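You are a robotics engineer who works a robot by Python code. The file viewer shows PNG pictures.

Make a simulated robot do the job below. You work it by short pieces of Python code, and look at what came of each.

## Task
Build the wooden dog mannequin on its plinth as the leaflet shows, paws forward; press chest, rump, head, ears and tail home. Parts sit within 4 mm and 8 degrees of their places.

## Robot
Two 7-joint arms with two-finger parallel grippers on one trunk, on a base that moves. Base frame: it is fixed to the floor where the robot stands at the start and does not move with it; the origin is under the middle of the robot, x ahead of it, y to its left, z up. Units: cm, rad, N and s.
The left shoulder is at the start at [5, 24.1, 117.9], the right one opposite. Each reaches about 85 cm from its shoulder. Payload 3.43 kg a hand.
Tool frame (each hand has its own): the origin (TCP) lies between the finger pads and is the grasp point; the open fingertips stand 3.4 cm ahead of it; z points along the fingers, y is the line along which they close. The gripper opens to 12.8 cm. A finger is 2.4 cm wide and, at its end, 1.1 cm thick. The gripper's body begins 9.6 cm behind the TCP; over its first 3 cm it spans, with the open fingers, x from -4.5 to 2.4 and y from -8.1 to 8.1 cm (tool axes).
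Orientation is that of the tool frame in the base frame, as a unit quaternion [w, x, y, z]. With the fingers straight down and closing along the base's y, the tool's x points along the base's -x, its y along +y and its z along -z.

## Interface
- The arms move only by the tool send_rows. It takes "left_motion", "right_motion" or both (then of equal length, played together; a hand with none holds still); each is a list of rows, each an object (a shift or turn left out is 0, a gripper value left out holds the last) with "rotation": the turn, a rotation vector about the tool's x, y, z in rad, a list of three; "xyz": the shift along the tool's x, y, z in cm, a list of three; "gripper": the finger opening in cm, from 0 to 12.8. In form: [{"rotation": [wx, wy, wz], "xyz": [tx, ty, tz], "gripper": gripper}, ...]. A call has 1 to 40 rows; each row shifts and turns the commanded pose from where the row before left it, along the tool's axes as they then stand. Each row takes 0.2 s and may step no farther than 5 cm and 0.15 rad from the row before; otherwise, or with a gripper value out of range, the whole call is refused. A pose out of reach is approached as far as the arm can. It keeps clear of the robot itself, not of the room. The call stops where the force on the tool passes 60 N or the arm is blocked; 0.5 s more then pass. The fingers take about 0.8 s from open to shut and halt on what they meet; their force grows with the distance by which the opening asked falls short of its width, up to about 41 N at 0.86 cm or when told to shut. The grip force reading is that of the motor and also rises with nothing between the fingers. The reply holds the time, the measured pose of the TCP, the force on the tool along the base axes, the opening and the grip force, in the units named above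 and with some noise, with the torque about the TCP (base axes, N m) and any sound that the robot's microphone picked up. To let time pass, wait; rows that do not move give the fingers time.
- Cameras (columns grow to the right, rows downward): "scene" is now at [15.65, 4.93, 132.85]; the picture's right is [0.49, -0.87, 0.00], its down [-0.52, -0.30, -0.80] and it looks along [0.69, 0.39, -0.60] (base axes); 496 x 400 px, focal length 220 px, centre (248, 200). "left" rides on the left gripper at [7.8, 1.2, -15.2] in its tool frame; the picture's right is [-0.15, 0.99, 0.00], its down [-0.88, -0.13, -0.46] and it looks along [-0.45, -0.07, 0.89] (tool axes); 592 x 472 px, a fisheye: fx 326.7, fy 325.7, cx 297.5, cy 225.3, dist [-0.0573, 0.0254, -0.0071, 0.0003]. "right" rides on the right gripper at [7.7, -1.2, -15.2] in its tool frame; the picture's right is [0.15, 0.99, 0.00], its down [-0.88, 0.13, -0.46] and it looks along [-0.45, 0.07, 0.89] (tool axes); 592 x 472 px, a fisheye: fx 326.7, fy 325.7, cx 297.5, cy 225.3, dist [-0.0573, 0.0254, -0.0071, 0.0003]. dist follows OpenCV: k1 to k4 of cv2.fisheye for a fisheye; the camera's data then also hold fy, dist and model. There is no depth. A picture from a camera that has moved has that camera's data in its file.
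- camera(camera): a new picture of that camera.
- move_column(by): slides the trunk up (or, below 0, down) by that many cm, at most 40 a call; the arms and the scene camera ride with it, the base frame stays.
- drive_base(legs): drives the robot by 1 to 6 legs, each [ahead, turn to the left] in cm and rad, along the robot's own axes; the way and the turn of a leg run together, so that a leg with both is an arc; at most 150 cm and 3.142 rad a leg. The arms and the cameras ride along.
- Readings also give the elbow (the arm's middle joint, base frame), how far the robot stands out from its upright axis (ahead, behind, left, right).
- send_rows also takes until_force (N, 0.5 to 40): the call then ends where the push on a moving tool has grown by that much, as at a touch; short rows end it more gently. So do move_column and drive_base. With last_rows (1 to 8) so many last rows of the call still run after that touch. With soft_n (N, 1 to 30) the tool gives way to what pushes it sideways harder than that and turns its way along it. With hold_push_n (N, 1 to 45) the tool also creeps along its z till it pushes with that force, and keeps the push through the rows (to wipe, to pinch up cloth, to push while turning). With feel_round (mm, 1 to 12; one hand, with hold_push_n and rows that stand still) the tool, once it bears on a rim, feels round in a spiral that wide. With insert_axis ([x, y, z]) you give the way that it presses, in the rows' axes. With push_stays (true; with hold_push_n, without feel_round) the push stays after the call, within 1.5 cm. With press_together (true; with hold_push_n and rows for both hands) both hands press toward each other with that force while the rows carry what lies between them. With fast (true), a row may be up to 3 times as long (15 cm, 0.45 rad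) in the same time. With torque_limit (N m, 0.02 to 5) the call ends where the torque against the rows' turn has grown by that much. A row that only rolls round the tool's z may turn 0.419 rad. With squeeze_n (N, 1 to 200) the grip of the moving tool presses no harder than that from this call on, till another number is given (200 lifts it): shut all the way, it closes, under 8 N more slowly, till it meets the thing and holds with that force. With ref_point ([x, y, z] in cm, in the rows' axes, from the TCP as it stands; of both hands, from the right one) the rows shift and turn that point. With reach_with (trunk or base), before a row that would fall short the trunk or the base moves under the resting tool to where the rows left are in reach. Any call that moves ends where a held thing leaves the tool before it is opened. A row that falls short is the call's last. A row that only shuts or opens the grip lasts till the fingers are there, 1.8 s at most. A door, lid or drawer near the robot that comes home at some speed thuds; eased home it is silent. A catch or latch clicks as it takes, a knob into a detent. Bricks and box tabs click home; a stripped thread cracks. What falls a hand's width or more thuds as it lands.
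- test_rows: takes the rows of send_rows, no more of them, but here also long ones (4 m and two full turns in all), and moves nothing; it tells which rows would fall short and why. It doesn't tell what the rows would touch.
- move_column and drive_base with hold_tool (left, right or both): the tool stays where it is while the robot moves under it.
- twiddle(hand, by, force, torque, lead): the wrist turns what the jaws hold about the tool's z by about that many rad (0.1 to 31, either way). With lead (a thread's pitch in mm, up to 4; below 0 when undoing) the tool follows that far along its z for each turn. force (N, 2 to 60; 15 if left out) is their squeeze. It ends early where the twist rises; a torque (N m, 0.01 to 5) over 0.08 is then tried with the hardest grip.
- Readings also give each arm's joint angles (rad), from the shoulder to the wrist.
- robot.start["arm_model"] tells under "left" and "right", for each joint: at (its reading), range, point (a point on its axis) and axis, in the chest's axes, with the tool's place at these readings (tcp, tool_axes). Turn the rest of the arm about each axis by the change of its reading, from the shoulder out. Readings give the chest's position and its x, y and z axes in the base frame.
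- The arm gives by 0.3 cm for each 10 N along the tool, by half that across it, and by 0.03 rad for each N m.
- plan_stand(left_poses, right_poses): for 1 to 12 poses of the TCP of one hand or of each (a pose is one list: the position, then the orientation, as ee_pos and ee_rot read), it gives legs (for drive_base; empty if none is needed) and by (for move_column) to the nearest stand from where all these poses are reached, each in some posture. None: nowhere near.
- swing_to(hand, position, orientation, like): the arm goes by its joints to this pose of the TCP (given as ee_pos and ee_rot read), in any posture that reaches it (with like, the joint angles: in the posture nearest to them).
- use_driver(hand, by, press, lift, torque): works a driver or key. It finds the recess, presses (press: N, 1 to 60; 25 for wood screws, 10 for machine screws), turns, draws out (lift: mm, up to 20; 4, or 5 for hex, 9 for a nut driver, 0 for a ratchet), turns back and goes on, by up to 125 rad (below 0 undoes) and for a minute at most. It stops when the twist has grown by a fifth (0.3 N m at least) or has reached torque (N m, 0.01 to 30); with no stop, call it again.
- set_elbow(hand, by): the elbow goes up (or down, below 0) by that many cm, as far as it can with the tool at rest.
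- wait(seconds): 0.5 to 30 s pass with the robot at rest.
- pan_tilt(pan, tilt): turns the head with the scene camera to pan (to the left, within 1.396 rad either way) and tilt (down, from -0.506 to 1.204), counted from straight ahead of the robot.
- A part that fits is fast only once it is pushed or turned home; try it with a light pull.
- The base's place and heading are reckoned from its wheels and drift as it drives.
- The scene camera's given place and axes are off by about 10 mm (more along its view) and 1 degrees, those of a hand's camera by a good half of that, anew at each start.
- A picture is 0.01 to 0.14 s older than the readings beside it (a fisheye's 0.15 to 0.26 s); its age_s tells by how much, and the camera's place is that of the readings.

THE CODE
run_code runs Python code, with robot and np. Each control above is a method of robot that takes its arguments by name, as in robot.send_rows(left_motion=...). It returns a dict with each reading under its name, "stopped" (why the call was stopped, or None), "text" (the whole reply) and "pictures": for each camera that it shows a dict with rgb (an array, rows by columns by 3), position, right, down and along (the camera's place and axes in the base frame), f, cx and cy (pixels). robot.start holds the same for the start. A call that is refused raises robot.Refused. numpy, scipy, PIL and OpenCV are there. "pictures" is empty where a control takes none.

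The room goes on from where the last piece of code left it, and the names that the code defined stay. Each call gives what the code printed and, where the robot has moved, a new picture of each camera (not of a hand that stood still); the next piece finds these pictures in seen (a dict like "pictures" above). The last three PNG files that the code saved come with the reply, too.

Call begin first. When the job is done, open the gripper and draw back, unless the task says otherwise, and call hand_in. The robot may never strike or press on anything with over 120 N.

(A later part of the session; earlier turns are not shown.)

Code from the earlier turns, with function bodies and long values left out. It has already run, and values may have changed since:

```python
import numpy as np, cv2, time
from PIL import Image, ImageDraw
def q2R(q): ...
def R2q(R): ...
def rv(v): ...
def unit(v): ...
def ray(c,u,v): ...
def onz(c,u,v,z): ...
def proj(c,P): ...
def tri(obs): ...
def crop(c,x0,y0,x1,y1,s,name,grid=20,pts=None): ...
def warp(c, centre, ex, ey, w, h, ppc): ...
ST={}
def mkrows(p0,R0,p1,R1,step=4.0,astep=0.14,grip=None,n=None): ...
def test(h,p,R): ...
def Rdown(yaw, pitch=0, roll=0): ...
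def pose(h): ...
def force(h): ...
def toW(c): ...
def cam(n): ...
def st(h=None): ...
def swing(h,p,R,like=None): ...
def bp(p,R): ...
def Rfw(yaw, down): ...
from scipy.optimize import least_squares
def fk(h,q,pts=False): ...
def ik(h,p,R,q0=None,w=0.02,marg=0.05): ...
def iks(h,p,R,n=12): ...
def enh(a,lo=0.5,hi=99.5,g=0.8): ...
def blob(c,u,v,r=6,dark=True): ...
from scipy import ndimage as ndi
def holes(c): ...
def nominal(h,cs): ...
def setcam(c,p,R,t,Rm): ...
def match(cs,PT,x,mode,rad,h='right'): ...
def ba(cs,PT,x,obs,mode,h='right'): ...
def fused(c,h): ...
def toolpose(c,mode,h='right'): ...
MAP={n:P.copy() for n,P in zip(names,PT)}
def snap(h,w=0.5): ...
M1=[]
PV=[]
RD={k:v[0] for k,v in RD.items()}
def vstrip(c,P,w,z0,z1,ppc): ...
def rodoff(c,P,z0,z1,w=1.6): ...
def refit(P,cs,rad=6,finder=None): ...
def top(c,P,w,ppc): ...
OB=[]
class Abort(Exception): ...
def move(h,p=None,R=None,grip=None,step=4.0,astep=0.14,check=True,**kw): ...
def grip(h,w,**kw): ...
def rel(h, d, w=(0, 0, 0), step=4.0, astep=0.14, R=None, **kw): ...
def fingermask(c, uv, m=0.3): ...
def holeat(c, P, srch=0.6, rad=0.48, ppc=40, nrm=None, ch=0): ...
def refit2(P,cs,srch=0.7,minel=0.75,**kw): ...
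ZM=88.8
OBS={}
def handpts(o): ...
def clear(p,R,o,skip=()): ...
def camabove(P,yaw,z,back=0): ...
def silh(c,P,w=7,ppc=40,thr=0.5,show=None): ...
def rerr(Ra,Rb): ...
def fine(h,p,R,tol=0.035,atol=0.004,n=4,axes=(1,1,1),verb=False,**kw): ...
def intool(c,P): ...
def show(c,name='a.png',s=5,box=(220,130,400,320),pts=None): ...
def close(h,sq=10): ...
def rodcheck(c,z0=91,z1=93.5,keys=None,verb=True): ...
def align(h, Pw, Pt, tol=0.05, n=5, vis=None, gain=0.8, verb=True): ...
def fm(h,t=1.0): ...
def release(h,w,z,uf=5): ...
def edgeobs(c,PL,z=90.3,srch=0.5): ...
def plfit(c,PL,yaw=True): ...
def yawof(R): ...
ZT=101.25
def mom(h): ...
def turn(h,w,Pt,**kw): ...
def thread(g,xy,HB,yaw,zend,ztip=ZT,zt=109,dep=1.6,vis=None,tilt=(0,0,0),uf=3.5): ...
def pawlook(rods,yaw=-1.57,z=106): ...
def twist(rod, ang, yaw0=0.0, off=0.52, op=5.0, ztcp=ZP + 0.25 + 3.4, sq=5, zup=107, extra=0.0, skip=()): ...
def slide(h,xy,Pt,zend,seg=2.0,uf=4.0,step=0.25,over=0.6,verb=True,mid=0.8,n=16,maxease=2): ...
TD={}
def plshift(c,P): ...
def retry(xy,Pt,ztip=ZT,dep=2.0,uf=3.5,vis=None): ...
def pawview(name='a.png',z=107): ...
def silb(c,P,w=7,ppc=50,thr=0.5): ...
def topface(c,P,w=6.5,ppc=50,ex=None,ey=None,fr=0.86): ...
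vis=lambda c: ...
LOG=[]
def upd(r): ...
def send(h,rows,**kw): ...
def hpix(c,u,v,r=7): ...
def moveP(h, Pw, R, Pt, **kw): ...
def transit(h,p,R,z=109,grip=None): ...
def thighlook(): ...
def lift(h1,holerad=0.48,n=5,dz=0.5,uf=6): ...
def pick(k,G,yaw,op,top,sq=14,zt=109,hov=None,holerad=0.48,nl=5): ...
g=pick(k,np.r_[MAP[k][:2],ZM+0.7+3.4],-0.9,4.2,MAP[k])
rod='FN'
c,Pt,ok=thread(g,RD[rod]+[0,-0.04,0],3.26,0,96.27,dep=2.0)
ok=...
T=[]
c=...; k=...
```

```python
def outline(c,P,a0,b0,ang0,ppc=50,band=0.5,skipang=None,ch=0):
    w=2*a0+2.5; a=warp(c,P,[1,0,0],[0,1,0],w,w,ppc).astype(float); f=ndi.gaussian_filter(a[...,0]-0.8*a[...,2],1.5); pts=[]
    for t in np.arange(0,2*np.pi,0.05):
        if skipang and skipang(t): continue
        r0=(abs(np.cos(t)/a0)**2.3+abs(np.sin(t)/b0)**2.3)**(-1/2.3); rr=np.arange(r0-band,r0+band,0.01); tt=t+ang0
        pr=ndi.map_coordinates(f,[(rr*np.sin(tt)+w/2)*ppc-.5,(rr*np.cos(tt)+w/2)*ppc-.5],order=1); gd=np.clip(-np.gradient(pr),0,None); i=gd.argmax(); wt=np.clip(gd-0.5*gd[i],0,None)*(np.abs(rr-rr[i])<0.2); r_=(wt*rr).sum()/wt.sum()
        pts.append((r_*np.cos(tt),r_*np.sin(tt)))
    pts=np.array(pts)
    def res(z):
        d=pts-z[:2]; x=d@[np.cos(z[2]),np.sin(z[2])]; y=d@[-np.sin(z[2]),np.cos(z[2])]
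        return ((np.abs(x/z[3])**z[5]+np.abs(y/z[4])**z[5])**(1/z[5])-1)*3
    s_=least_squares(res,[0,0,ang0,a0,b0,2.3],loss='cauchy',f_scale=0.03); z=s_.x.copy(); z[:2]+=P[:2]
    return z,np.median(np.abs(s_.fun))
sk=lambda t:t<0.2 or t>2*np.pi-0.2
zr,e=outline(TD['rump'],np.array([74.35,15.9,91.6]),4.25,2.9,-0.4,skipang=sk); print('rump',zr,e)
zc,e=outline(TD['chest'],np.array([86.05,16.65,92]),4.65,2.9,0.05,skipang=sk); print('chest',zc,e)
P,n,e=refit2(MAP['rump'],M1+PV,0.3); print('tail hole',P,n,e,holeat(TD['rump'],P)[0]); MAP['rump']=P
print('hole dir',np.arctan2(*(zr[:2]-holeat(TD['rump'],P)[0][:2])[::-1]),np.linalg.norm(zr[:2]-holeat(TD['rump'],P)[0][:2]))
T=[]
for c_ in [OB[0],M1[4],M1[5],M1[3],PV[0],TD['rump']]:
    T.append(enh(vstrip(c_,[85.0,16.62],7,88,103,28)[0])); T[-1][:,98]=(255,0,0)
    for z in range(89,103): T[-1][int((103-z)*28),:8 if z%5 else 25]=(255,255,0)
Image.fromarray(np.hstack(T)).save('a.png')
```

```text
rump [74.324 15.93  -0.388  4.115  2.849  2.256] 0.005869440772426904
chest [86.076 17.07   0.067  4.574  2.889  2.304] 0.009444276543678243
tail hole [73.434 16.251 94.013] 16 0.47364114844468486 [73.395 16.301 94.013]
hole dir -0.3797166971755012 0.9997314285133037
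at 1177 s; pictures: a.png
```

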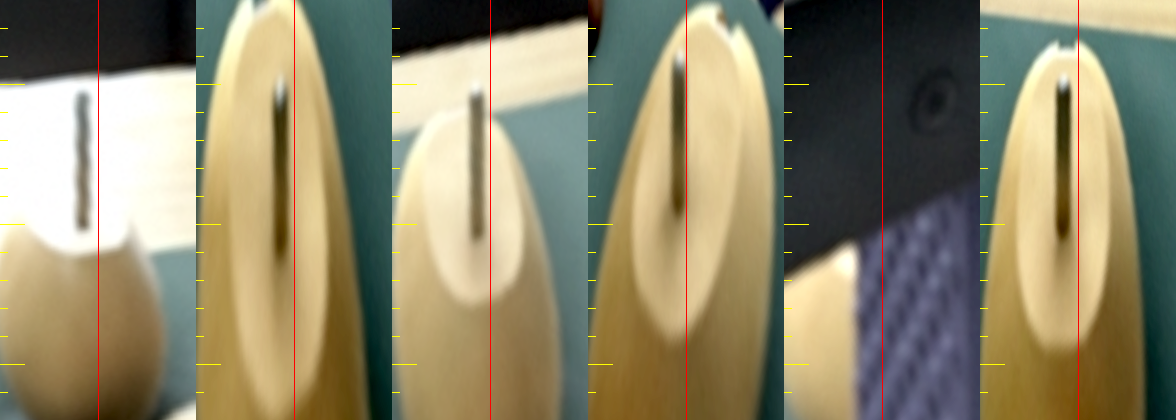

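```python
k='rump'; hd=-0.385; Cr=MAP[k][:2]+1.0*np.array([np.cos(hd),np.sin(hd)]); print(Cr)
OBS['chest']=[(84.3,17.0,2.9,95.0),(87.8,17.2,2.9,95.0),(85.1,17.05,0.4,100)]
g=pick(k,np.r_[Cr,ZM+0.55+3.4],hd,7.4,MAP[k],sq=25,zt=105); print(g['H'],g['up'],yawof(g['Rg']))
c=snap('right'); im=enh(warp(c,c['P']+c['R']@(g['H']*[0,0,1]),c['R'][:,1],-c['R'][:,0],9,12,70)); cv2.line(im,(315,0),(315,839),(255,0,0),1); cv2.line(im,(0,420),(629,420),(255,0,0),1); Image.fromarray(im).save('b.png')
```

```text
[74.361 15.876]
clear [(1.21, 'peg4'), (1.41, 'peg1'), (4.05, 'peg3')]
hover err [-0.01  -0.005  0.102] [-0.005  0.003  0.007] [0.039 0.007]
grasp err [ 0.074  0.018 -0.245] [-0.004  0.004  0.008]
closed 5.68 23.4 F [-0.388 -1.14   0.2  ]
hole [ 0.935  0.034 -1.02 ] [ 0.948  0.019 -1.02 ] [ 0.948  0.021 -1.02 ] F [-0.703  0.073 -0.4  ] 5.68
[ 0.948  0.021 -1.02 ] [-0.002  0.005 -1.   ] -0.3925832255191506
at 1203 s; pictures: scene, right, a.png, b.png
```

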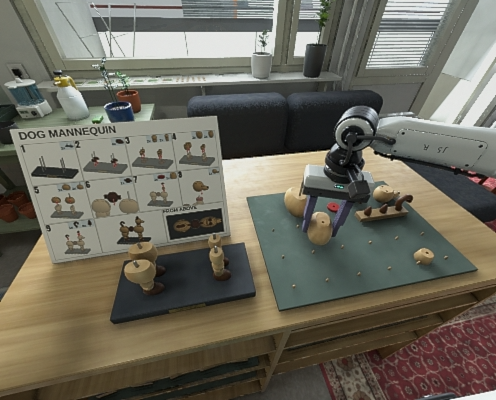

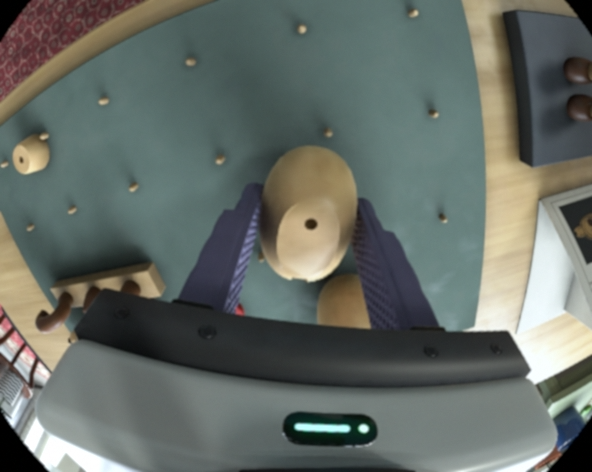

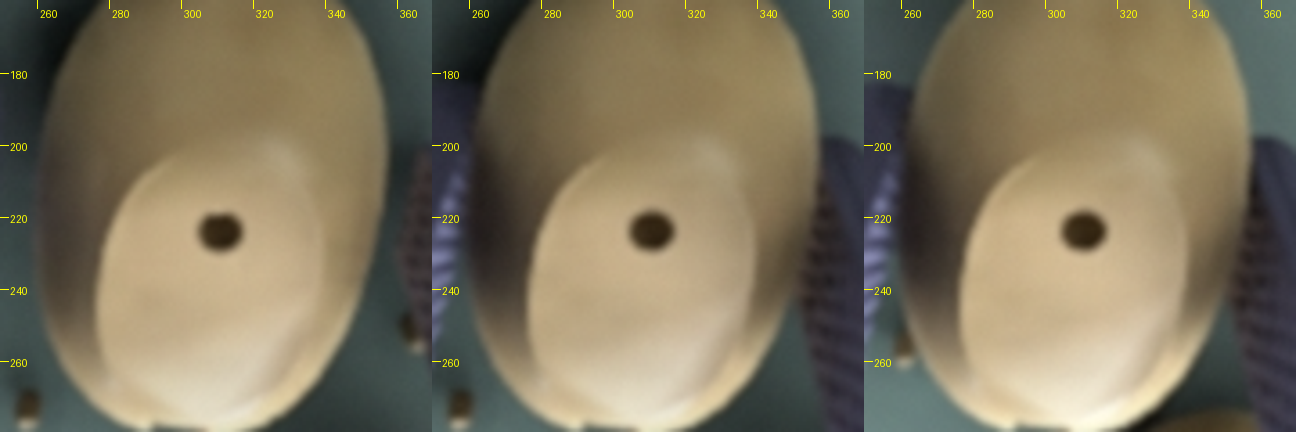

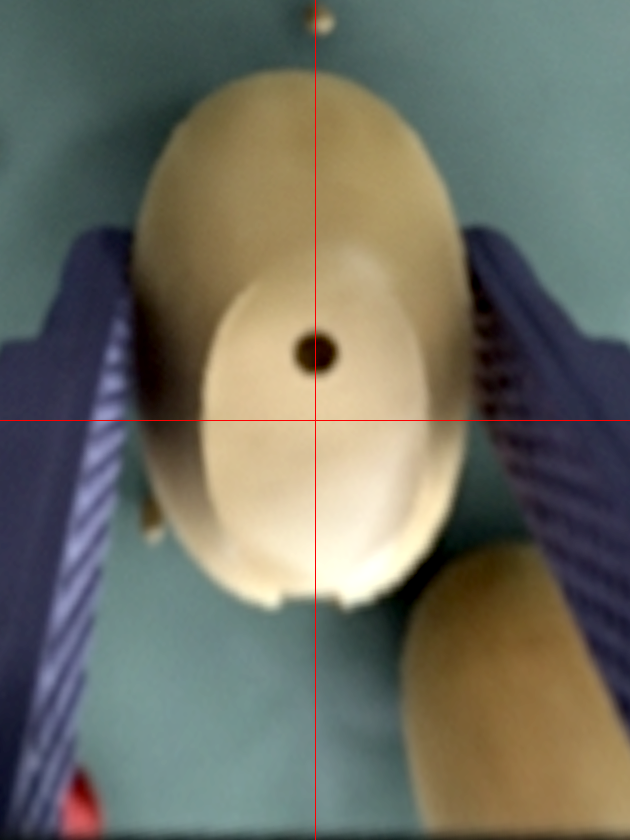

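```python
gH=g['H'].copy(); g2=dict(g); g2['H']=gH+[-1.0,0.0,0]
MH=(RD['HN']+RD['HF'])/2+[0.03,0.04,0]
def approach(g,HB,xy,yaw,ztip,zt,tilt=(0,0,0),vis=None,atol=0.005):
    R=Rdown(yaw); R=rv(0.7*np.cross(R@g['up'],[0,0,1.]))@R; R=rv(tilt)@R
    Pt=g['H']-g['up']*HB; W=np.r_[xy[:2],ztip+0.4]; Tg=W-R@Pt
    transit('right',Tg,R,max(zt,Tg[2]+1.5)); move('right',Tg+[0,0,0.5],R,step=1.0)
    for i in range(3):
        c=snap('right'); w=rerr(c['R'],R)
        if np.abs(w).max()<atol: break
        rel('right',[0,0,0],0.8*w)
    c=align('right',W,Pt,vis=vis,tol=0.05,n=5,gain=0.7); print('rot',rerr(c['R'],R)); return c,Pt,R
c,Pt,R=approach(g2,5.21,MH,-np.pi/2-0.011,ZT,109)
show(c,'b.png',box=(220,100,400,300),s=4)
r=rel('right',[0,0,99.3-(c['P']+c['R']@Pt)[2]],step=0.1,until_force=4); c=snap('right',1.0)
print(c['P']+c['R']@Pt,force('right'),mom('right'),rerr(c['R'],R),intool(c,holeat(c,c['P']+c['R']@gH)[0]))
upd(robot.pan_tilt(pan=0.4,tilt=0.8)); s=cam('scene'); uv=proj(s,[69.4,55.6,100])[0].astype(int); crop(s,uv[0]-50,uv[1]-50,uv[0]+50,uv[1]+60,7,'a.png')
```

```text
align [ 0.178 -0.109 -0.432] None
  align [-0.014 -0.086 -0.182] None
  align [-0.042  0.107 -0.063] None
  align [-0.02   0.058  0.052] None
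  align [-0.027  0.059  0.052] None
  align [ 0.069 -0.077 -0.045] None
rot [ 0.001 -0.002 -0.004]
   STOP stopped in row 13 (right hand): the force on the tool changed by as much as
[ 69.409  55.6   100.601] [ 0.097  0.388 -2.4  ] [-0.058  0.015  0.04 ] [ 0.002 -0.001 -0.004] [ 0.958  0.027 -1.02 ]
at 1226 s; pictures: scene, right, b.png, a.png
```

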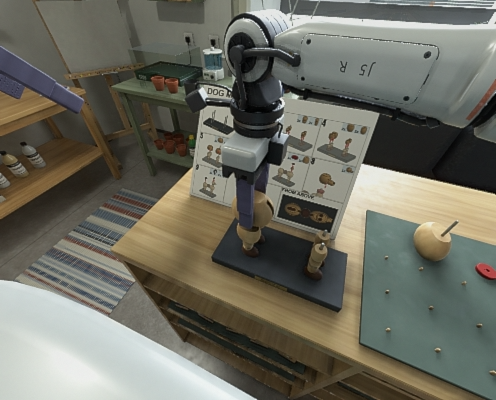

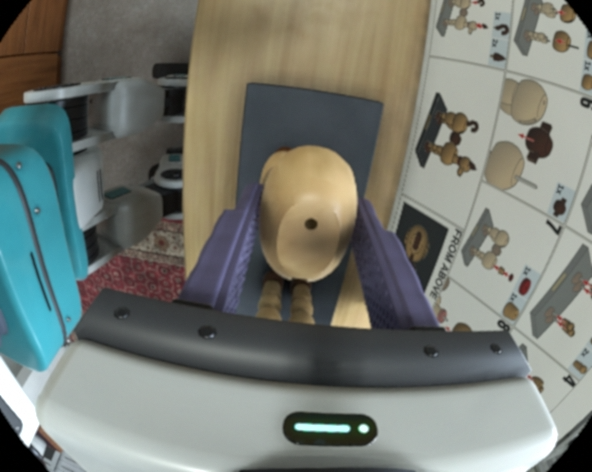

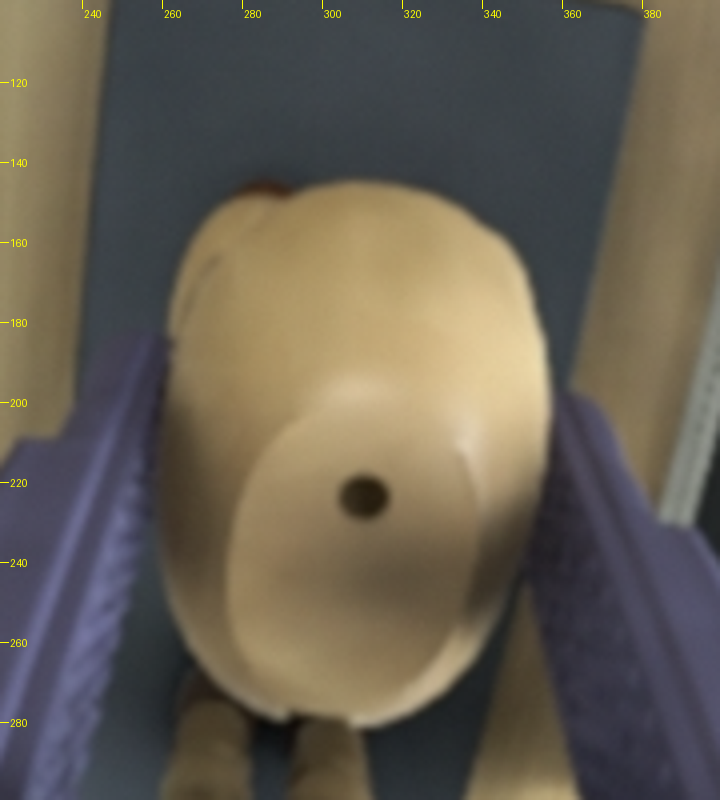

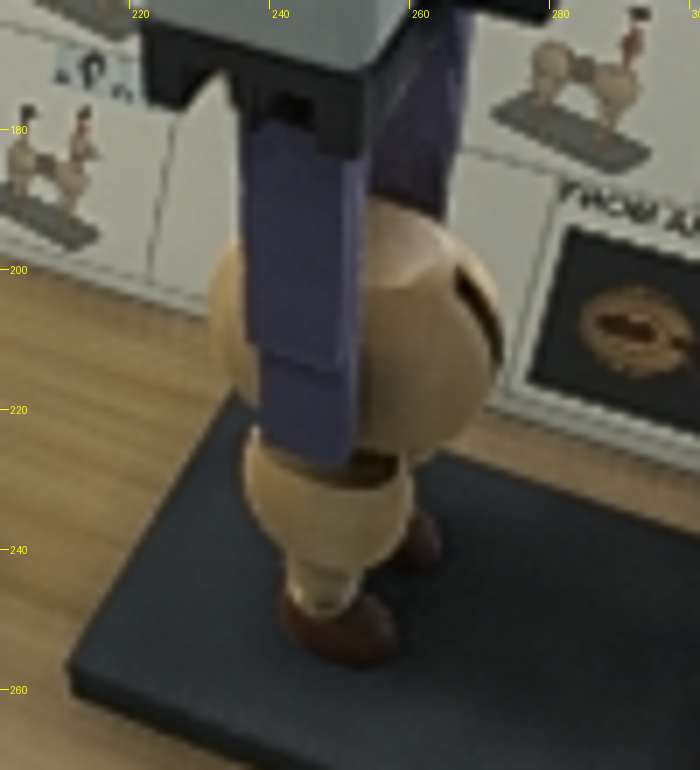

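```python
grip('right',0,squeeze_n=200); c=snap('right',0.6); print(ST['right_opening'],ST['right_gripper_force'],force('right'))
def state(c,gH): 
    h=intool(c,holeat(c,c['P']+c['R']@gH)[0]); print(c['P']+c['R']@Pt,'F',force('right'),'M',mom('right'),'rot',rerr(c['R'],R),'hole',h); return h
for i in range(4):
    r=rel('right',[0,0,-0.4],step=0.06,until_force=15); c=snap('right',0.8); h=state(c,gH)
    if r['stopped'] or abs(h[0]-gH[0])>0.1 or force('right')[2]>22: break
```

```text
5.68 40.3 [ 0.752 -2.765 -3.7  ]
[ 69.477  55.65  100.307] F [ 0.558 -2.304  0.   ] M [-0.075 -0.012  0.06 ] rot [ 0.005 -0.    -0.005] hole [ 0.968  0.026 -1.02 ]
[69.475 55.578 99.886] F [ 0.728 -2.862  0.1  ] M [-0.061  0.005  0.   ] rot [ 0.006 -0.001 -0.004] hole [ 0.971  0.027 -1.02 ]
[69.414 55.599 99.478] F [ 1.722 -3.007  0.5  ] M [-0.109 -0.024  0.05 ] rot [ 0.003 -0.001 -0.004] hole [ 0.969  0.028 -1.02 ]
   SOUND heard: snap
[69.396 55.573 99.496] F [ 0.315 -3.274  8.2  ] M [-0.068 -0.024  0.09 ] rot [ 0.001  0.002 -0.004] hole [ 0.933  0.031 -1.02 ]
at 1238 s; pictures: scene, right
```

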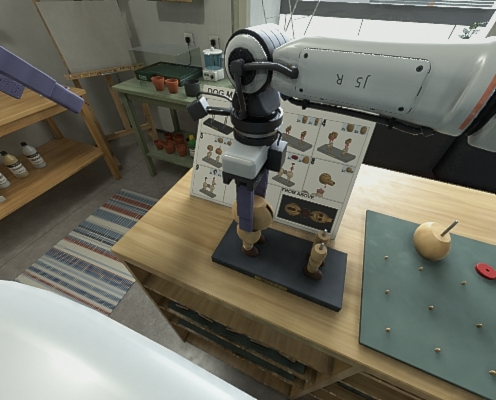

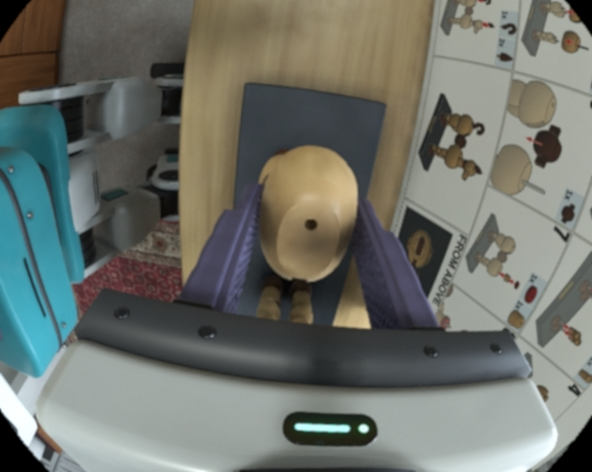

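```python
rel('right',[0,-0.04,-0.2],step=0.05); c=snap('right',0.8); state(c,gH)
F=force('right')[2]; rel('right',[0,0,min(0.6,F*0.03)],step=0.1); c=snap('right',0.8); state(c,gH)
for i in range(3):
    if force('right')[2]<-3.5: break
    rel('right',[0,0,0.08],step=0.04); c=snap('right',0.8); state(c,gH)
```

```text
[69.396 55.583 99.497] F [ 1.116 -2.134 12.4  ] M [-0.102  0.005  0.07 ] rot [-0.     0.002 -0.004] hole [ 0.943  0.027 -1.02 ]
[69.427 55.553 99.54 ] F [ 1.504 -3.468  5.2  ] M [-0.034 -0.012  0.06 ] rot [ 0.001  0.002 -0.004] hole [ 0.934  0.031 -1.02 ]
[69.42  55.543 99.542] F [ 1.116 -2.547  5.7  ] M [-0.053 -0.049  0.06 ] rot [ 0.002  0.002 -0.004] hole [ 0.934  0.026 -1.02 ]
[69.408 55.544 99.542] F [ 0.97  -3.953  4.3  ] M [-0.053 -0.049  0.05 ] rot [ 0.002  0.001 -0.004] hole [ 0.932  0.029 -1.02 ]
[69.413 55.546 99.537] F [-0.194 -2.838  2.   ] M [-0.039 -0.032  0.05 ] rot [ 0.002  0.001 -0.004] hole [ 0.932  0.03  -1.02 ]
at 1245 s; pictures: scene
```

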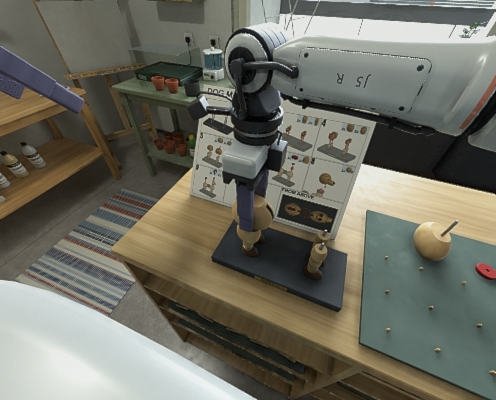

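```python
rel('right',[0,-0.06,0.1],step=0.05); c=snap('right',0.8); state(c,gH)
for i in range(5):
    if force('right')[2]<-3.5 or (c['P']+c['R']@Pt)[2]>99.72: break
    rel('right',[0,0,0.08],step=0.04); c=snap('right',0.8); state(c,gH)
F=force('right')[2]; rel('right',[0,0,-0.2],step=0.05); c=snap('right',0.8); state(c,gH)
```

```text
[69.393 55.591 99.547] F [ 3.298  0.412 -0.2  ] M [-0.034 -0.012  0.04 ] rot [ 0.001  0.001 -0.005] hole [ 0.932  0.029 -1.02 ]
[69.403 55.577 99.553] F [-0.485 -0.703 -2.7  ] M [-0.007 -0.029  0.06 ] rot [ 0.002  0.001 -0.005] hole [ 0.934  0.025 -1.02 ]
[69.4   55.585 99.55 ] F [-1.552 -0.849 -6.6  ] M [ 0.017 -0.056  0.05 ] rot [ 0.002 -0.    -0.005] hole [ 0.934  0.025 -1.02 ]
[69.435 55.576 99.564] F [2.692 1.698 2.6  ] M [ 0.01  -0.044  0.08 ] rot [ 0.001  0.001 -0.004] hole [ 0.943  0.024 -1.02 ]
at 1251 s; pictures: scene
```

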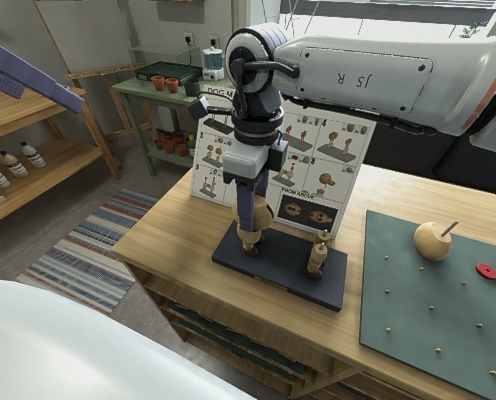

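```python
release('right',7.4,110)
OBS['rumpon']=[(69.42,55.6+d,2.85,104.75) for d in(-1.3,0,1.3)]
# pin from several views
PIN=np.array([85.16,17.03,99.7]); A=[];b=[]
def pinoff(c,P,z0,z1,w=1.6):
    a,ex=vstrip(c,P,w,z0,z1,50); g_=a[...,0].astype(float).mean(0); xs=(np.arange(len(g_))+.5)/50-w/2
    bg=np.interp(xs,[xs[4],xs[-5]],[g_[:9].mean(),g_[-9:].mean()]); d=(bg-g_)/bg; wgt=np.clip(d-0.35*d.max(),0,None)
    return (wgt*xs).sum()/wgt.sum(),ex,(d>d.max()/2).sum()/50,d.max()
for c_ in [OB[0],M1[4],M1[5],M1[3],TD['rump'],TD['waist']]+M1[9:13]:
    if fingermask(c_,proj(c_,PIN-[0,0,3])[0]): continue
    o=pinoff(c_,PIN,95.6,97.6); print(o)
    if o[3]>0.3: A.append(o[1][:2]);b.append(o[0])
s_=least_squares(lambda d:np.array(A)@d-b,[0,0],loss='soft_l1',f_scale=0.03); PIN[:2]+=s_.x; print(PIN,s_.fun)
k='chest'; hd=0.067-np.pi; Cc=0.5*zc[:2]+0.5*(PIN[:2]-0.92*np.array([np.cos(hd),np.sin(hd)])); print(Cc)
R=Rdown(hd); G=np.r_[Cc,ZM+0.8+3.4]; print(clear(G,R,7.5,[k]))
transit('right',G,R,110,grip=7.5); move('right',G+[0,0,6],R,step=2)
c=snap('right'); w=rerr(c['R'],R); rel('right',[0,0,0],w)
c=align('right',G+[0,0,5.5],np.zeros(3),tol=0.08,n=2); print(rerr(c['R'],R),pinoff(c,PIN,95.6,97.6))
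show(c,box=(220,100,400,330),s=4,pts=[np.r_[PIN[:2],z] for z in(94.9,97,99.7)])
```

```text
opened 7.37 [-1.213  0.509  0.   ]
(np.float64(-0.08563764441952722), array([-0.225, -0.974,  0.   ]), np.float64(0.46), np.float64(0.5226393546519247))
(np.float64(-0.0360055985196698), array([-0.151, -0.989,  0.   ]), np.float64(0.56), np.float64(0.4648601513088735))
(np.float64(-0.028089190117559414), array([-0.172, -0.985,  0.   ]), np.float64(0.52), np.float64(0.520737978751867))
(np.float64(-0.02782668469354422), array([ 0.598, -0.802,  0.   ]), np.float64(0.56), np.float64(0.46474179882354133))
(np.float64(-0.13434655207063256), array([ 0.111, -0.994,  0.   ]), np.float64(0.56), np.float64(0.5002257578009384))
(np.float64(-0.08781799742130927), array([ 0.809, -0.588,  0.   ]), np.float64(0.58), np.float64(0.4842015024750236))
(np.float64(-0.12137348971320337), array([ 0.925,  0.38 , -0.   ]), np.float64(0.52), np.float64(0.47608717470093875))
(np.float64(0.11610739526158556), array([-0.958,  0.287,  0.   ]), np.float64(0.54), np.float64(0.33992811434944226))
[85.064 17.085 99.7  ] [ 0.054 -0.004 -0.009 -0.074  0.069 -0.022  0.053 -0.008]
[86.029 17.108]
[(4.08, 'collar'), (5.72, 'peg1'), (6.11, 'peg2')]
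  align [ 0.141  0.13  -0.401] None
  align [-0.072  0.076  0.   ] None
  align [-0.044 -0.038 -0.123] None
[-0.     0.002  0.003] (np.float64(-0.017584199555171154), array([-0.219,  0.976,  0.   ]), np.float64(0.6), np.float64(0.32381819168287884))
at 1263 s; pictures: scene, right, a.png
```

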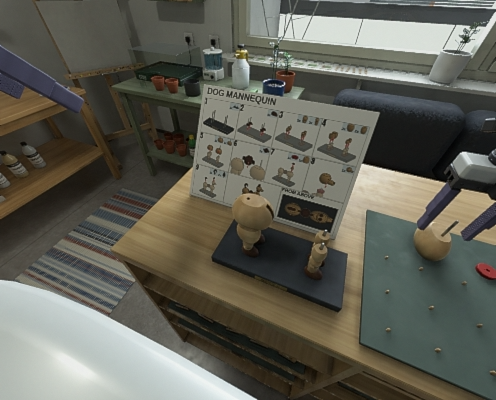

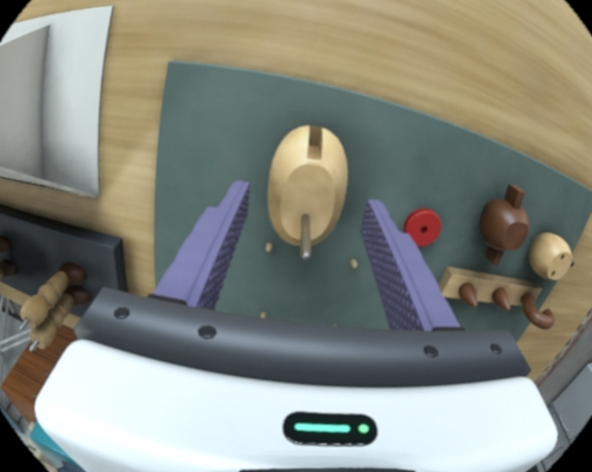

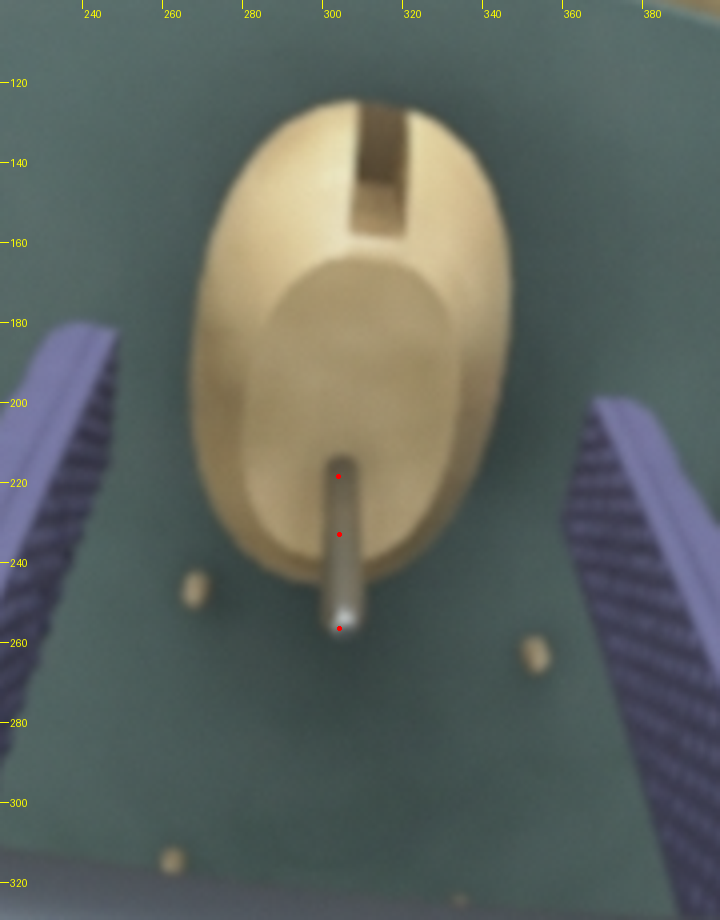

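```python
cH=c
b0=np.r_[85.0,17.1,94.85]; uvb=proj(OB[0],b0)[0]
print('base',tri([(cH,304.6,217.3),(OB[0],*uvb)])); print('tip',tri([(cH,305,254.3),(OB[0],*proj(OB[0],[85.0,17.1,99.7])[0]),(TD['chest'],*proj(TD['chest'],[84.88,17.14,92])[0])]))
Cc=np.array([86.07,17.09]); G=np.r_[Cc,ZM+0.8+3.4]
r=rel('right',[0,0,G[2]-c['P'][2]],step=0.4,until_force=4); assert not r['stopped']
c=align('right',G,np.zeros(3),tol=0.06,n=3); c0=c; print(rerr(c['R'],R))
close('right',25); c1=snap('right')
for i in range(4): rel('right',[0,0,0.6],step=0.15,until_force=6)
c2=snap('right'); print(ST['right_opening'],force('right'))
print(intool(c0,np.r_[Cc,ZM]),intool(c1,np.r_[Cc,ZM]),yawof(c0['R']),yawof(c1['R']),hd)
T=[]
for c_ in(c0,c1,c2):
    im=enh(warp(c_,c_['P']+c_['R']@[0,0,c1['P'][2]-94.8],c_['R'][:,1],-c_['R'][:,0],7,12,60)); cv2.line(im,(210,0),(210,719),(255,0,0),1); cv2.line(im,(0,360),(419,360),(255,0,0),1); T.append(im)
Image.fromarray(np.hstack(T)).save('a.png')
```

```text
base (array([85.109, 17.071, 94.792]), [array([-0., -0.]), array([-0.,  0.])])
tip (array([85.152, 17.065, 99.63 ]), [array([0.1, 0.3]), array([ 0. , -0.1]), array([ 0.2, -0.2])])
  align [ 0.082 -0.236 -0.081] None
  align [ 0.047  0.064 -0.131] None
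  align [ 0.023 -0.01  -0.133] None
[-0.001  0.001  0.003]
closed 5.65 22.8 F [-0.388  0.097  0.2  ]
5.65 [ 0.291 -0.897 -2.1  ]
[0.02  0.015 4.333] [0.018 0.039 4.34 ] -3.0780799471981735 -3.078558442162301 -3.074592653589793
at 1277 s; pictures: scene, right, a.png
```

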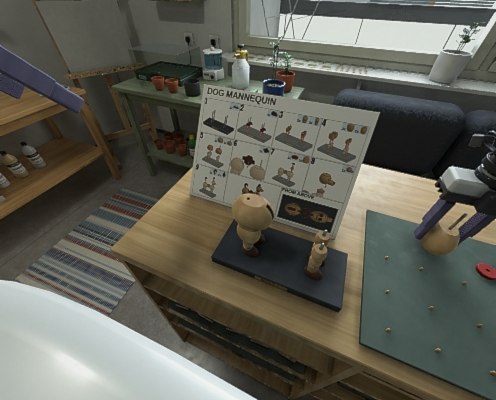

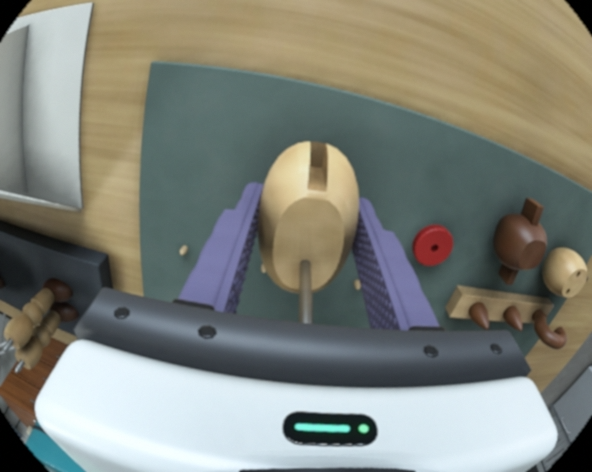

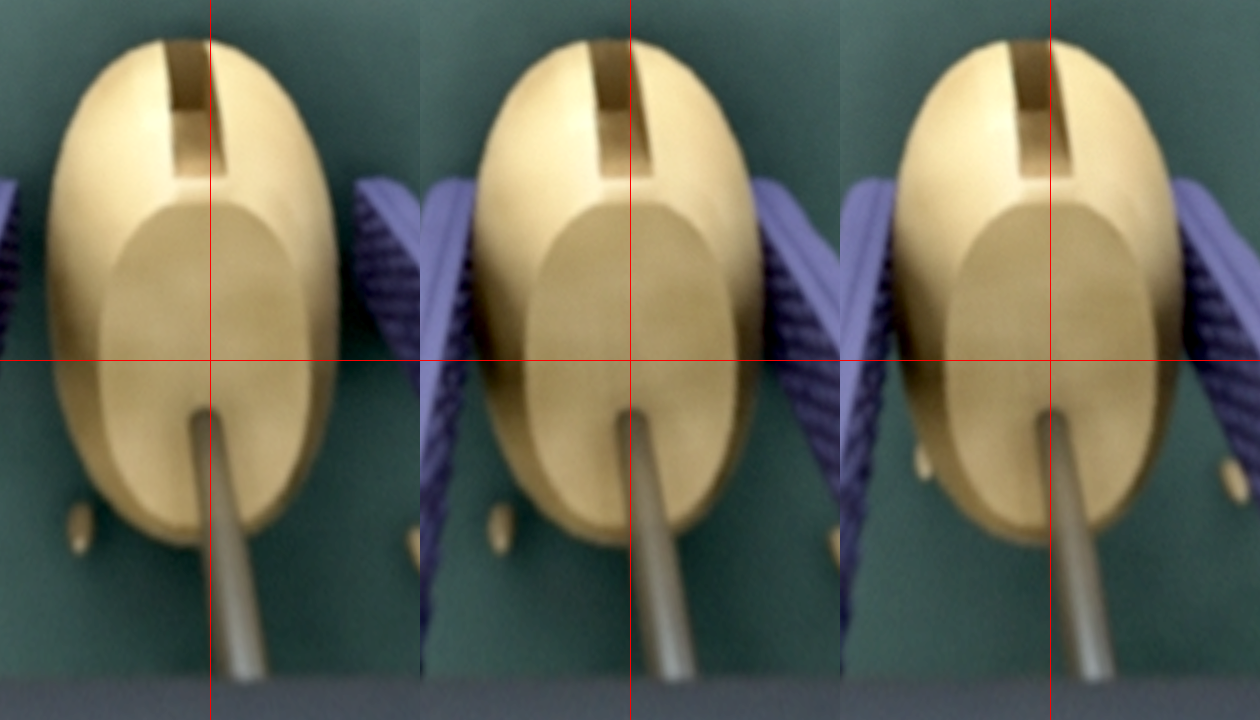

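```python
OBS.pop('chest',None)
g2=dict(H=np.array([-0.05,0.02,-1.66]),up=c1['R'].T@np.array([0,0,1.]))
MF=(RD['FN']+RD['FF'])/2+[0.01,-0.03,0]
c,Pt,R=approach(g2,6.0,MF,-np.pi/2-0.013,ZT,109)
def state2(c): print(c['P']+c['R']@Pt,'F',force('right'),'M',mom('right'),'rot',rerr(c['R'],R),ST['right_opening'])
cA=c
r=rel('right',[0,0,99.6-(c['P']+c['R']@Pt)[2]],step=0.1,until_force=4); c=snap('right',1.0); state2(c)
Image.fromarray(np.hstack([np.array(crop(a,220,90,400,330,3.3,None)) for a in(cA,c)])).save('b.png')
upd(robot.pan_tilt(pan=0.2,tilt=0.8)); s=cam('scene'); uv=proj(s,[69.4,46,100])[0].astype(int); crop(s,uv[0]-70,uv[1]-50,uv[0]+70,uv[1]+60,7,'a.png')
```

```text
SOUND heard: thud
   STOP stopped in row 11 (right hand): the held thing left the tool; the commanded
Traceback (most recent call last):
  File "code89", line 7, in approach
    transit('right',Tg,R,max(zt,Tg[2]+1.5)); move('right',Tg+[0,0,0.5],R,step=1.0)
    ~~~~~~~^^^^^^^^^^^^^^^^^^^^^^^^^^^^^^^^
  File "code82", line 6, in transit
    if p0[2]<z-0.5: move(h,np.r_[p0[:2],z],R0,step=1.2 if held else 2.5)
                    ~~~~^^^^^^^^^^^^^^^^^^^^^^^^^^^^^^^^^^^^^^^^^^^^^^^^
  File "code27", line 13, in move
    r=send(h,rows[i:i+40],**kw)
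  File "code73", line 12, in send
    if r['stopped'] and 'left the tool' in r['stopped']: raise Abort('lost the part')
                                                         ^^^^^^^^^^^^^^^^^^^^^^^^^^^^
Abort: lost the part
at 1280 s; pictures: scene, right
```

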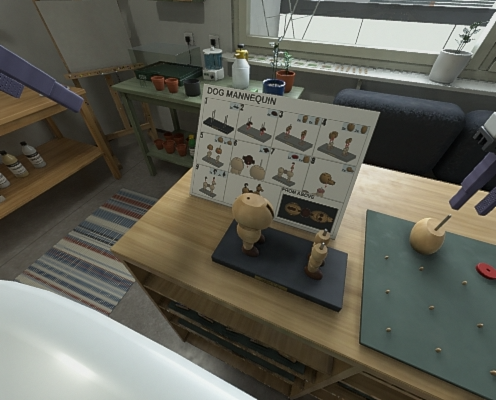

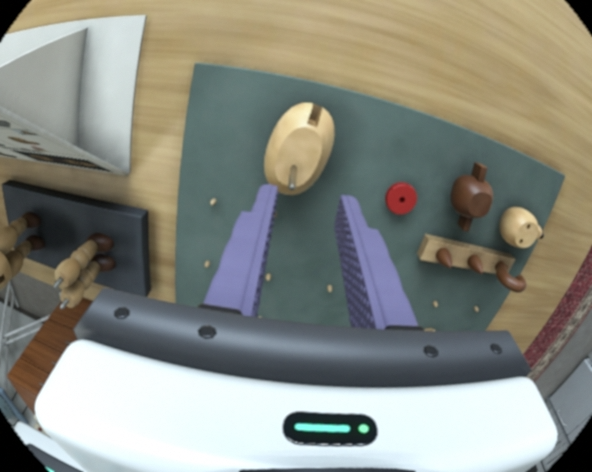

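```python
def brief(t): return ' | '.join(l for l in t.split('\n') if l.startswith(('time','right_ee_pos','right_force','right_open','right_gripper','stopped','heard','trunk')) or ':' not in l)
for t in LOG[-9:]: print(brief(t))
print(LOG[-1][-500:])
st('right')
c=snap('right'); st('right'); cD=c
Image.fromarray(enh(warp(c,[85,15,92],[0,-1,0],[-1,0,0],24,18,45))).save('a.png')
```

```text
time_s: 1270.5 | right_ee_pos: [79.39, 37.35, 93.08] | right_force: [-0.9, 0.6, -0.2] | right_opening: 5.63 | right_gripper_force: 22.6 | trunk travel left (down, up): [-35.1, 5.0]
time_s: 1271.1 | right_ee_pos: [79.38, 37.35, 93.08] | right_force: [-0.4, 0.0, 0.2] | right_opening: 5.65 | right_gripper_force: 22.8 | trunk travel left (down, up): [-35.1, 5.0]
time_s: 1271.6 | right_ee_pos: [79.38, 37.35, 93.08] | right_force: [0.2, 0.0, -0.6] | right_opening: 5.65 | right_gripper_force: 22.8 | trunk travel left (down, up): [-35.1, 5.0]
time_s: 1272.8 | right_ee_pos: [79.35, 37.62, 93.57] | right_force: [-0.4, 0.2, -1.4] | right_opening: 5.65 | right_gripper_force: 22.8 | trunk travel left (down, up): [-35.1, 5.0]
time_s: 1274.0 | right_ee_pos: [79.31, 37.47, 94.36] | right_force: [0.6, 0.2, -2.2] | right_opening: 5.65 | right_gripper_force: 22.4 | trunk travel left (down, up): [-35.1, 5.0]
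time_s: 1275.3 | right_ee_pos: [79.34, 37.38, 94.74] | right_force: [-0.2, -1.5, -1.3] | right_opening: 5.65 | right_gripper_force: 22.4 | trunk travel left (down, up): [-35.1, 5.0]
time_s: 1276.5 | right_ee_pos: [79.31, 37.55, 95.45] | right_force: [-0.5, 0.3, -2.0] | right_opening: 5.65 | right_gripper_force: 22.5 | trunk travel left (down, up): [-35.1, 5.0]
time_s: 1277.0 | right_ee_pos: [79.31, 37.57, 95.45] | right_force: [0.5, -0.8, -2.1] | right_opening: 5.65 | right_gripper_force: 22.6 | trunk travel left (down, up): [-35.1, 5.0]
time_s: 1279.4 | right_ee_pos: [79.4, 37.45, 105.76] | right_force: [-0.2, 0.4, -0.1] | right_opening: 3.86 | right_gripper_force: 0.1 | trunk travel left (down, up): [-35.0, 5.1] | heard: thud | stopped in row 11 (right hand): the held thing left the tool; the commanded pose is now the measured one
right_elbow: [55.74, 18.56, 127.67]
right joints allow a turn about the tool's z of: [2.618, -3.316]
trunk travel left (down, up): [-35.0, 5.1]
robot x, y, heading: [17.09, 48.35, 0.235]
stands out: [68.3, 28.0, 60.8, 44.8]
chest position: [17.0, 48.24, 117.72]
chest axes: [[0.9733, 0.2297, -0.0003], [-0.2297, 0.9733, 0.0001], [0.0003, -0.0001, 1.0]]
head pan, tilt: [0.398, 0.798]
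heard: thud
stopped in row 11 (right hand): the held thing left the tool; the commanded pose is now the measured one
right [ 86.113  17.073 105.76 ] z [ 0.002 -0.    -1.   ] x [0.998 0.066 0.002] F [-0.097  0.437 -0.1  ] open 3.86 0.1 q [1.95, 0.517, -1.904, 1.073, -1.216, 1.607, 0.429] elb [ 58.577   4.486 127.67 ]
right [ 86.011  17.16  105.82 ] z [ 0.  0. -1.] x [0.998 0.066 0.   ] F [-0.146  0.655 -0.7  ] open 0.0 26.8 q [1.95, 0.517, -1.904, 1.07, -1.216, 1.609, 0.428] elb [ 58.577   4.486 127.67 ]
at 1281 s; pictures: scene, right, a.png
```

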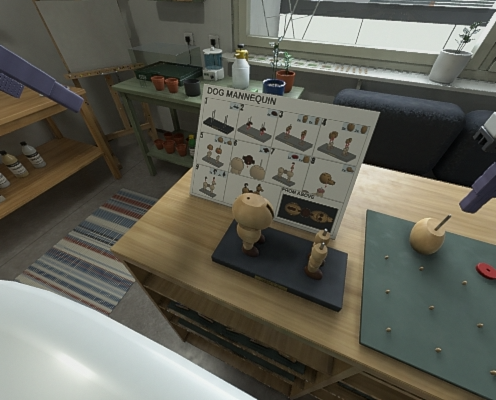

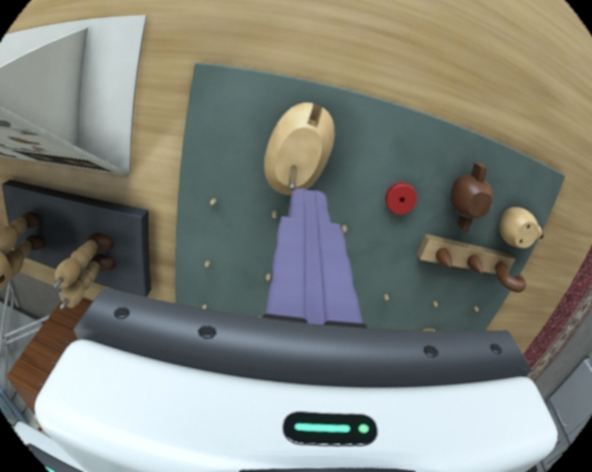

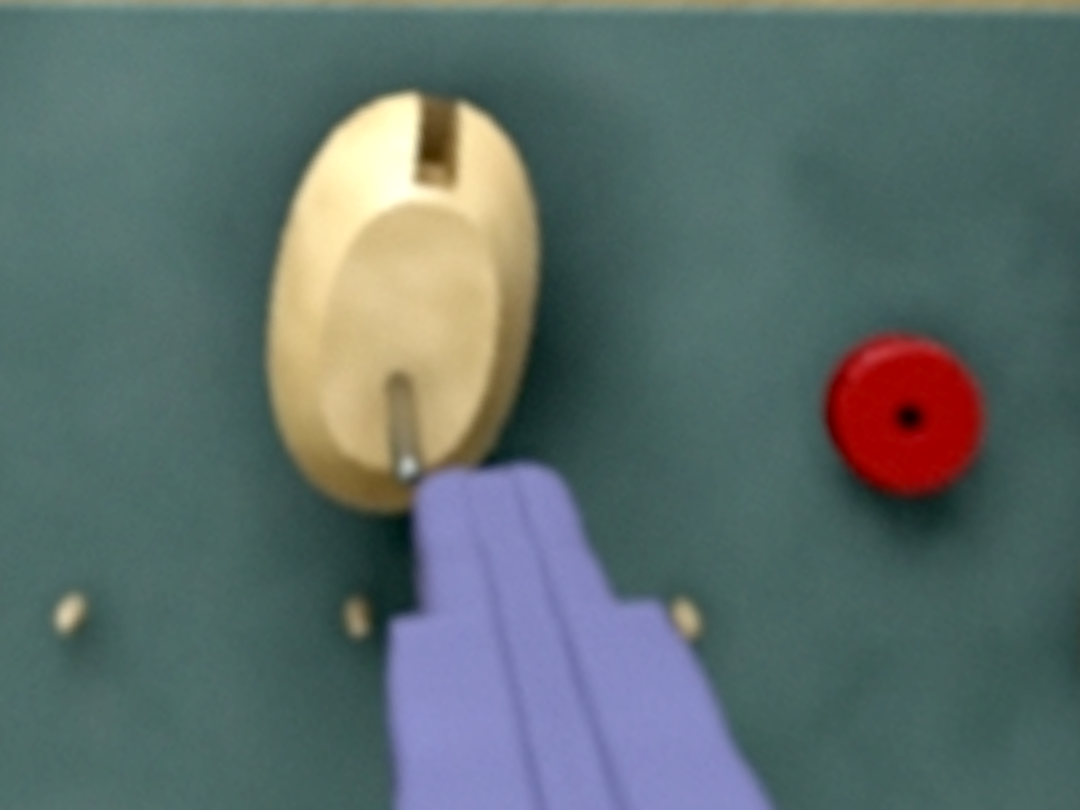

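```python
grip('right',7.6,squeeze_n=200)
rel('right',[0,0,2],step=1)
CV=[]
for P,yaw,z in[([86.9,17.9],-2.3,107),([84,14],-3.1,107),([82,20],-1.6,107)]:
    p,R=camabove(P,yaw,z); move('right',p,R); CV.append(snap('right'))
zc,e=outline(CV[0],np.array([86.95,18.0,92]),4.6,2.9,-0.14,skipang=sk,band=0.6); print('chest',zc,e)
hd=zc[2]-np.pi; PIN[:2]=zc[:2]+0.95*np.array([np.cos(hd),np.sin(hd)]); A=[];b=[]
for c_ in CV[1:]+[cD]:
    o=pinoff(c_,PIN,95.6,97.6); print(o)
Image.fromarray(enh(top(CV[0],np.r_[zc[:2],92],11,60))).save('a.png')
```

```text
chest [87.216 18.039 -0.175  4.554  2.874  2.279] 0.005076017581642889
(np.float64(-0.10580011277685568), array([ 0.898, -0.44 ,  0.   ]), np.float64(0.58), np.float64(0.5116511823596609))
(np.float64(0.09376989254815728), array([-0.408, -0.913,  0.   ]), np.float64(0.56), np.float64(0.5049399319784544))
(np.float64(0.01358513490475917), array([-0.107,  0.994,  0.   ]), np.float64(0.64), np.float64(0.25871217248296946))
at 1290 s; pictures: scene, right, a.png
```

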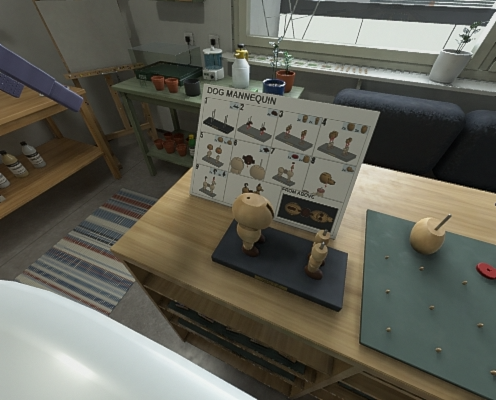

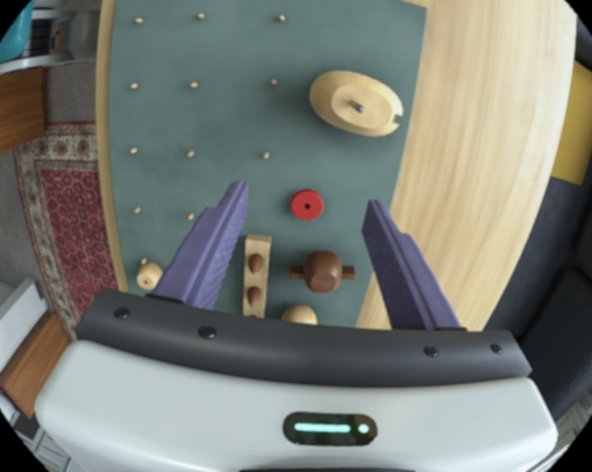

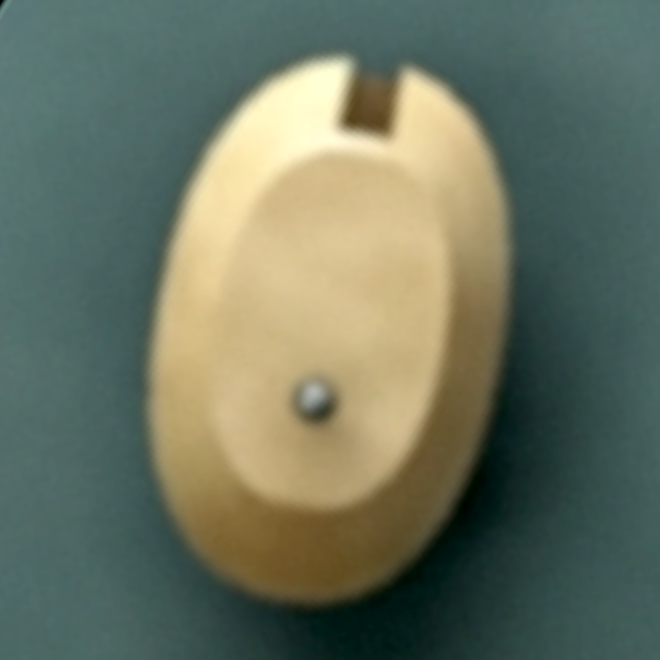

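```python
def close(h,sq=12,full=True):
    r=grip(h,0,squeeze_n=sq); o=ST[h+'_opening']
    for i in range(4):
        upd(robot.wait(seconds=0.6))
        if abs(ST[h+'_opening']-o)<0.03: break
        o=ST[h+'_opening']
    if full: grip(h,0,squeeze_n=200); upd(robot.wait(seconds=0.6))
    print('closed',ST[h+'_opening'],ST[h+'_gripper_force'],'F',force(h))
Cc=np.array([87.16,18.03]); R=Rdown(hd); G=np.r_[Cc,ZM+0.65+3.4]; print(clear(G,R,7.5))
transit('right',G,R,107,grip=7.5); move('right',G+[0,0,6],R,step=2)
c=snap('right'); w=rerr(c['R'],R); rel('right',[0,0,0],w)
c=align('right',G+[0,0,5.5],np.zeros(3),tol=0.08,n=2,verb=False); print(rerr(c['R'],R))
r=rel('right',[0,0,G[2]-c['P'][2]],step=0.4,until_force=4); assert not r['stopped']
c=align('right',G,np.zeros(3),tol=0.06,n=3); c0=c; print(rerr(c['R'],R))
close('right'); c1=snap('right')
rel('right',[0,0,1.0],step=0.2); c2=snap('right',3.0); print(ST['right_opening'],force('right'))
print(intool(c0,np.r_[Cc,ZM]),intool(c1,np.r_[Cc,ZM]),yawof(c0['R']),yawof(c1['R']),hd)
T=[]
for c_ in(c0,c1,c2):
    im=enh(warp(c_,c_['P']+c_['R']@[0,0,c1['P'][2]-94.8],c_['R'][:,1],-c_['R'][:,0],7,12,60)); cv2.line(im,(210,0),(210,719),(255,0,0),1); cv2.line(im,(0,360),(419,360),(255,0,0),1); T.append(im)
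Image.fromarray(np.hstack(T)).save('a.png')
```

```text
[(5.22, 'collar'), (6.1, 'peg2'), (7.66, 'peg1')]
[-0.003 -0.001  0.004]
  align [0.026 0.046 0.042] None
[-0.004 -0.002  0.004]
closed 5.63 39.1 F [0.388 0.728 0.4  ]
5.63 [ 1.237 -0.412 -2.   ]
[ 0.027 -0.037  4.008] [ 0.119 -0.173  4.072] -3.3202104179825125 -3.319745366581631 -3.3161273142931496
at 1310 s; pictures: scene, right, a.png
```

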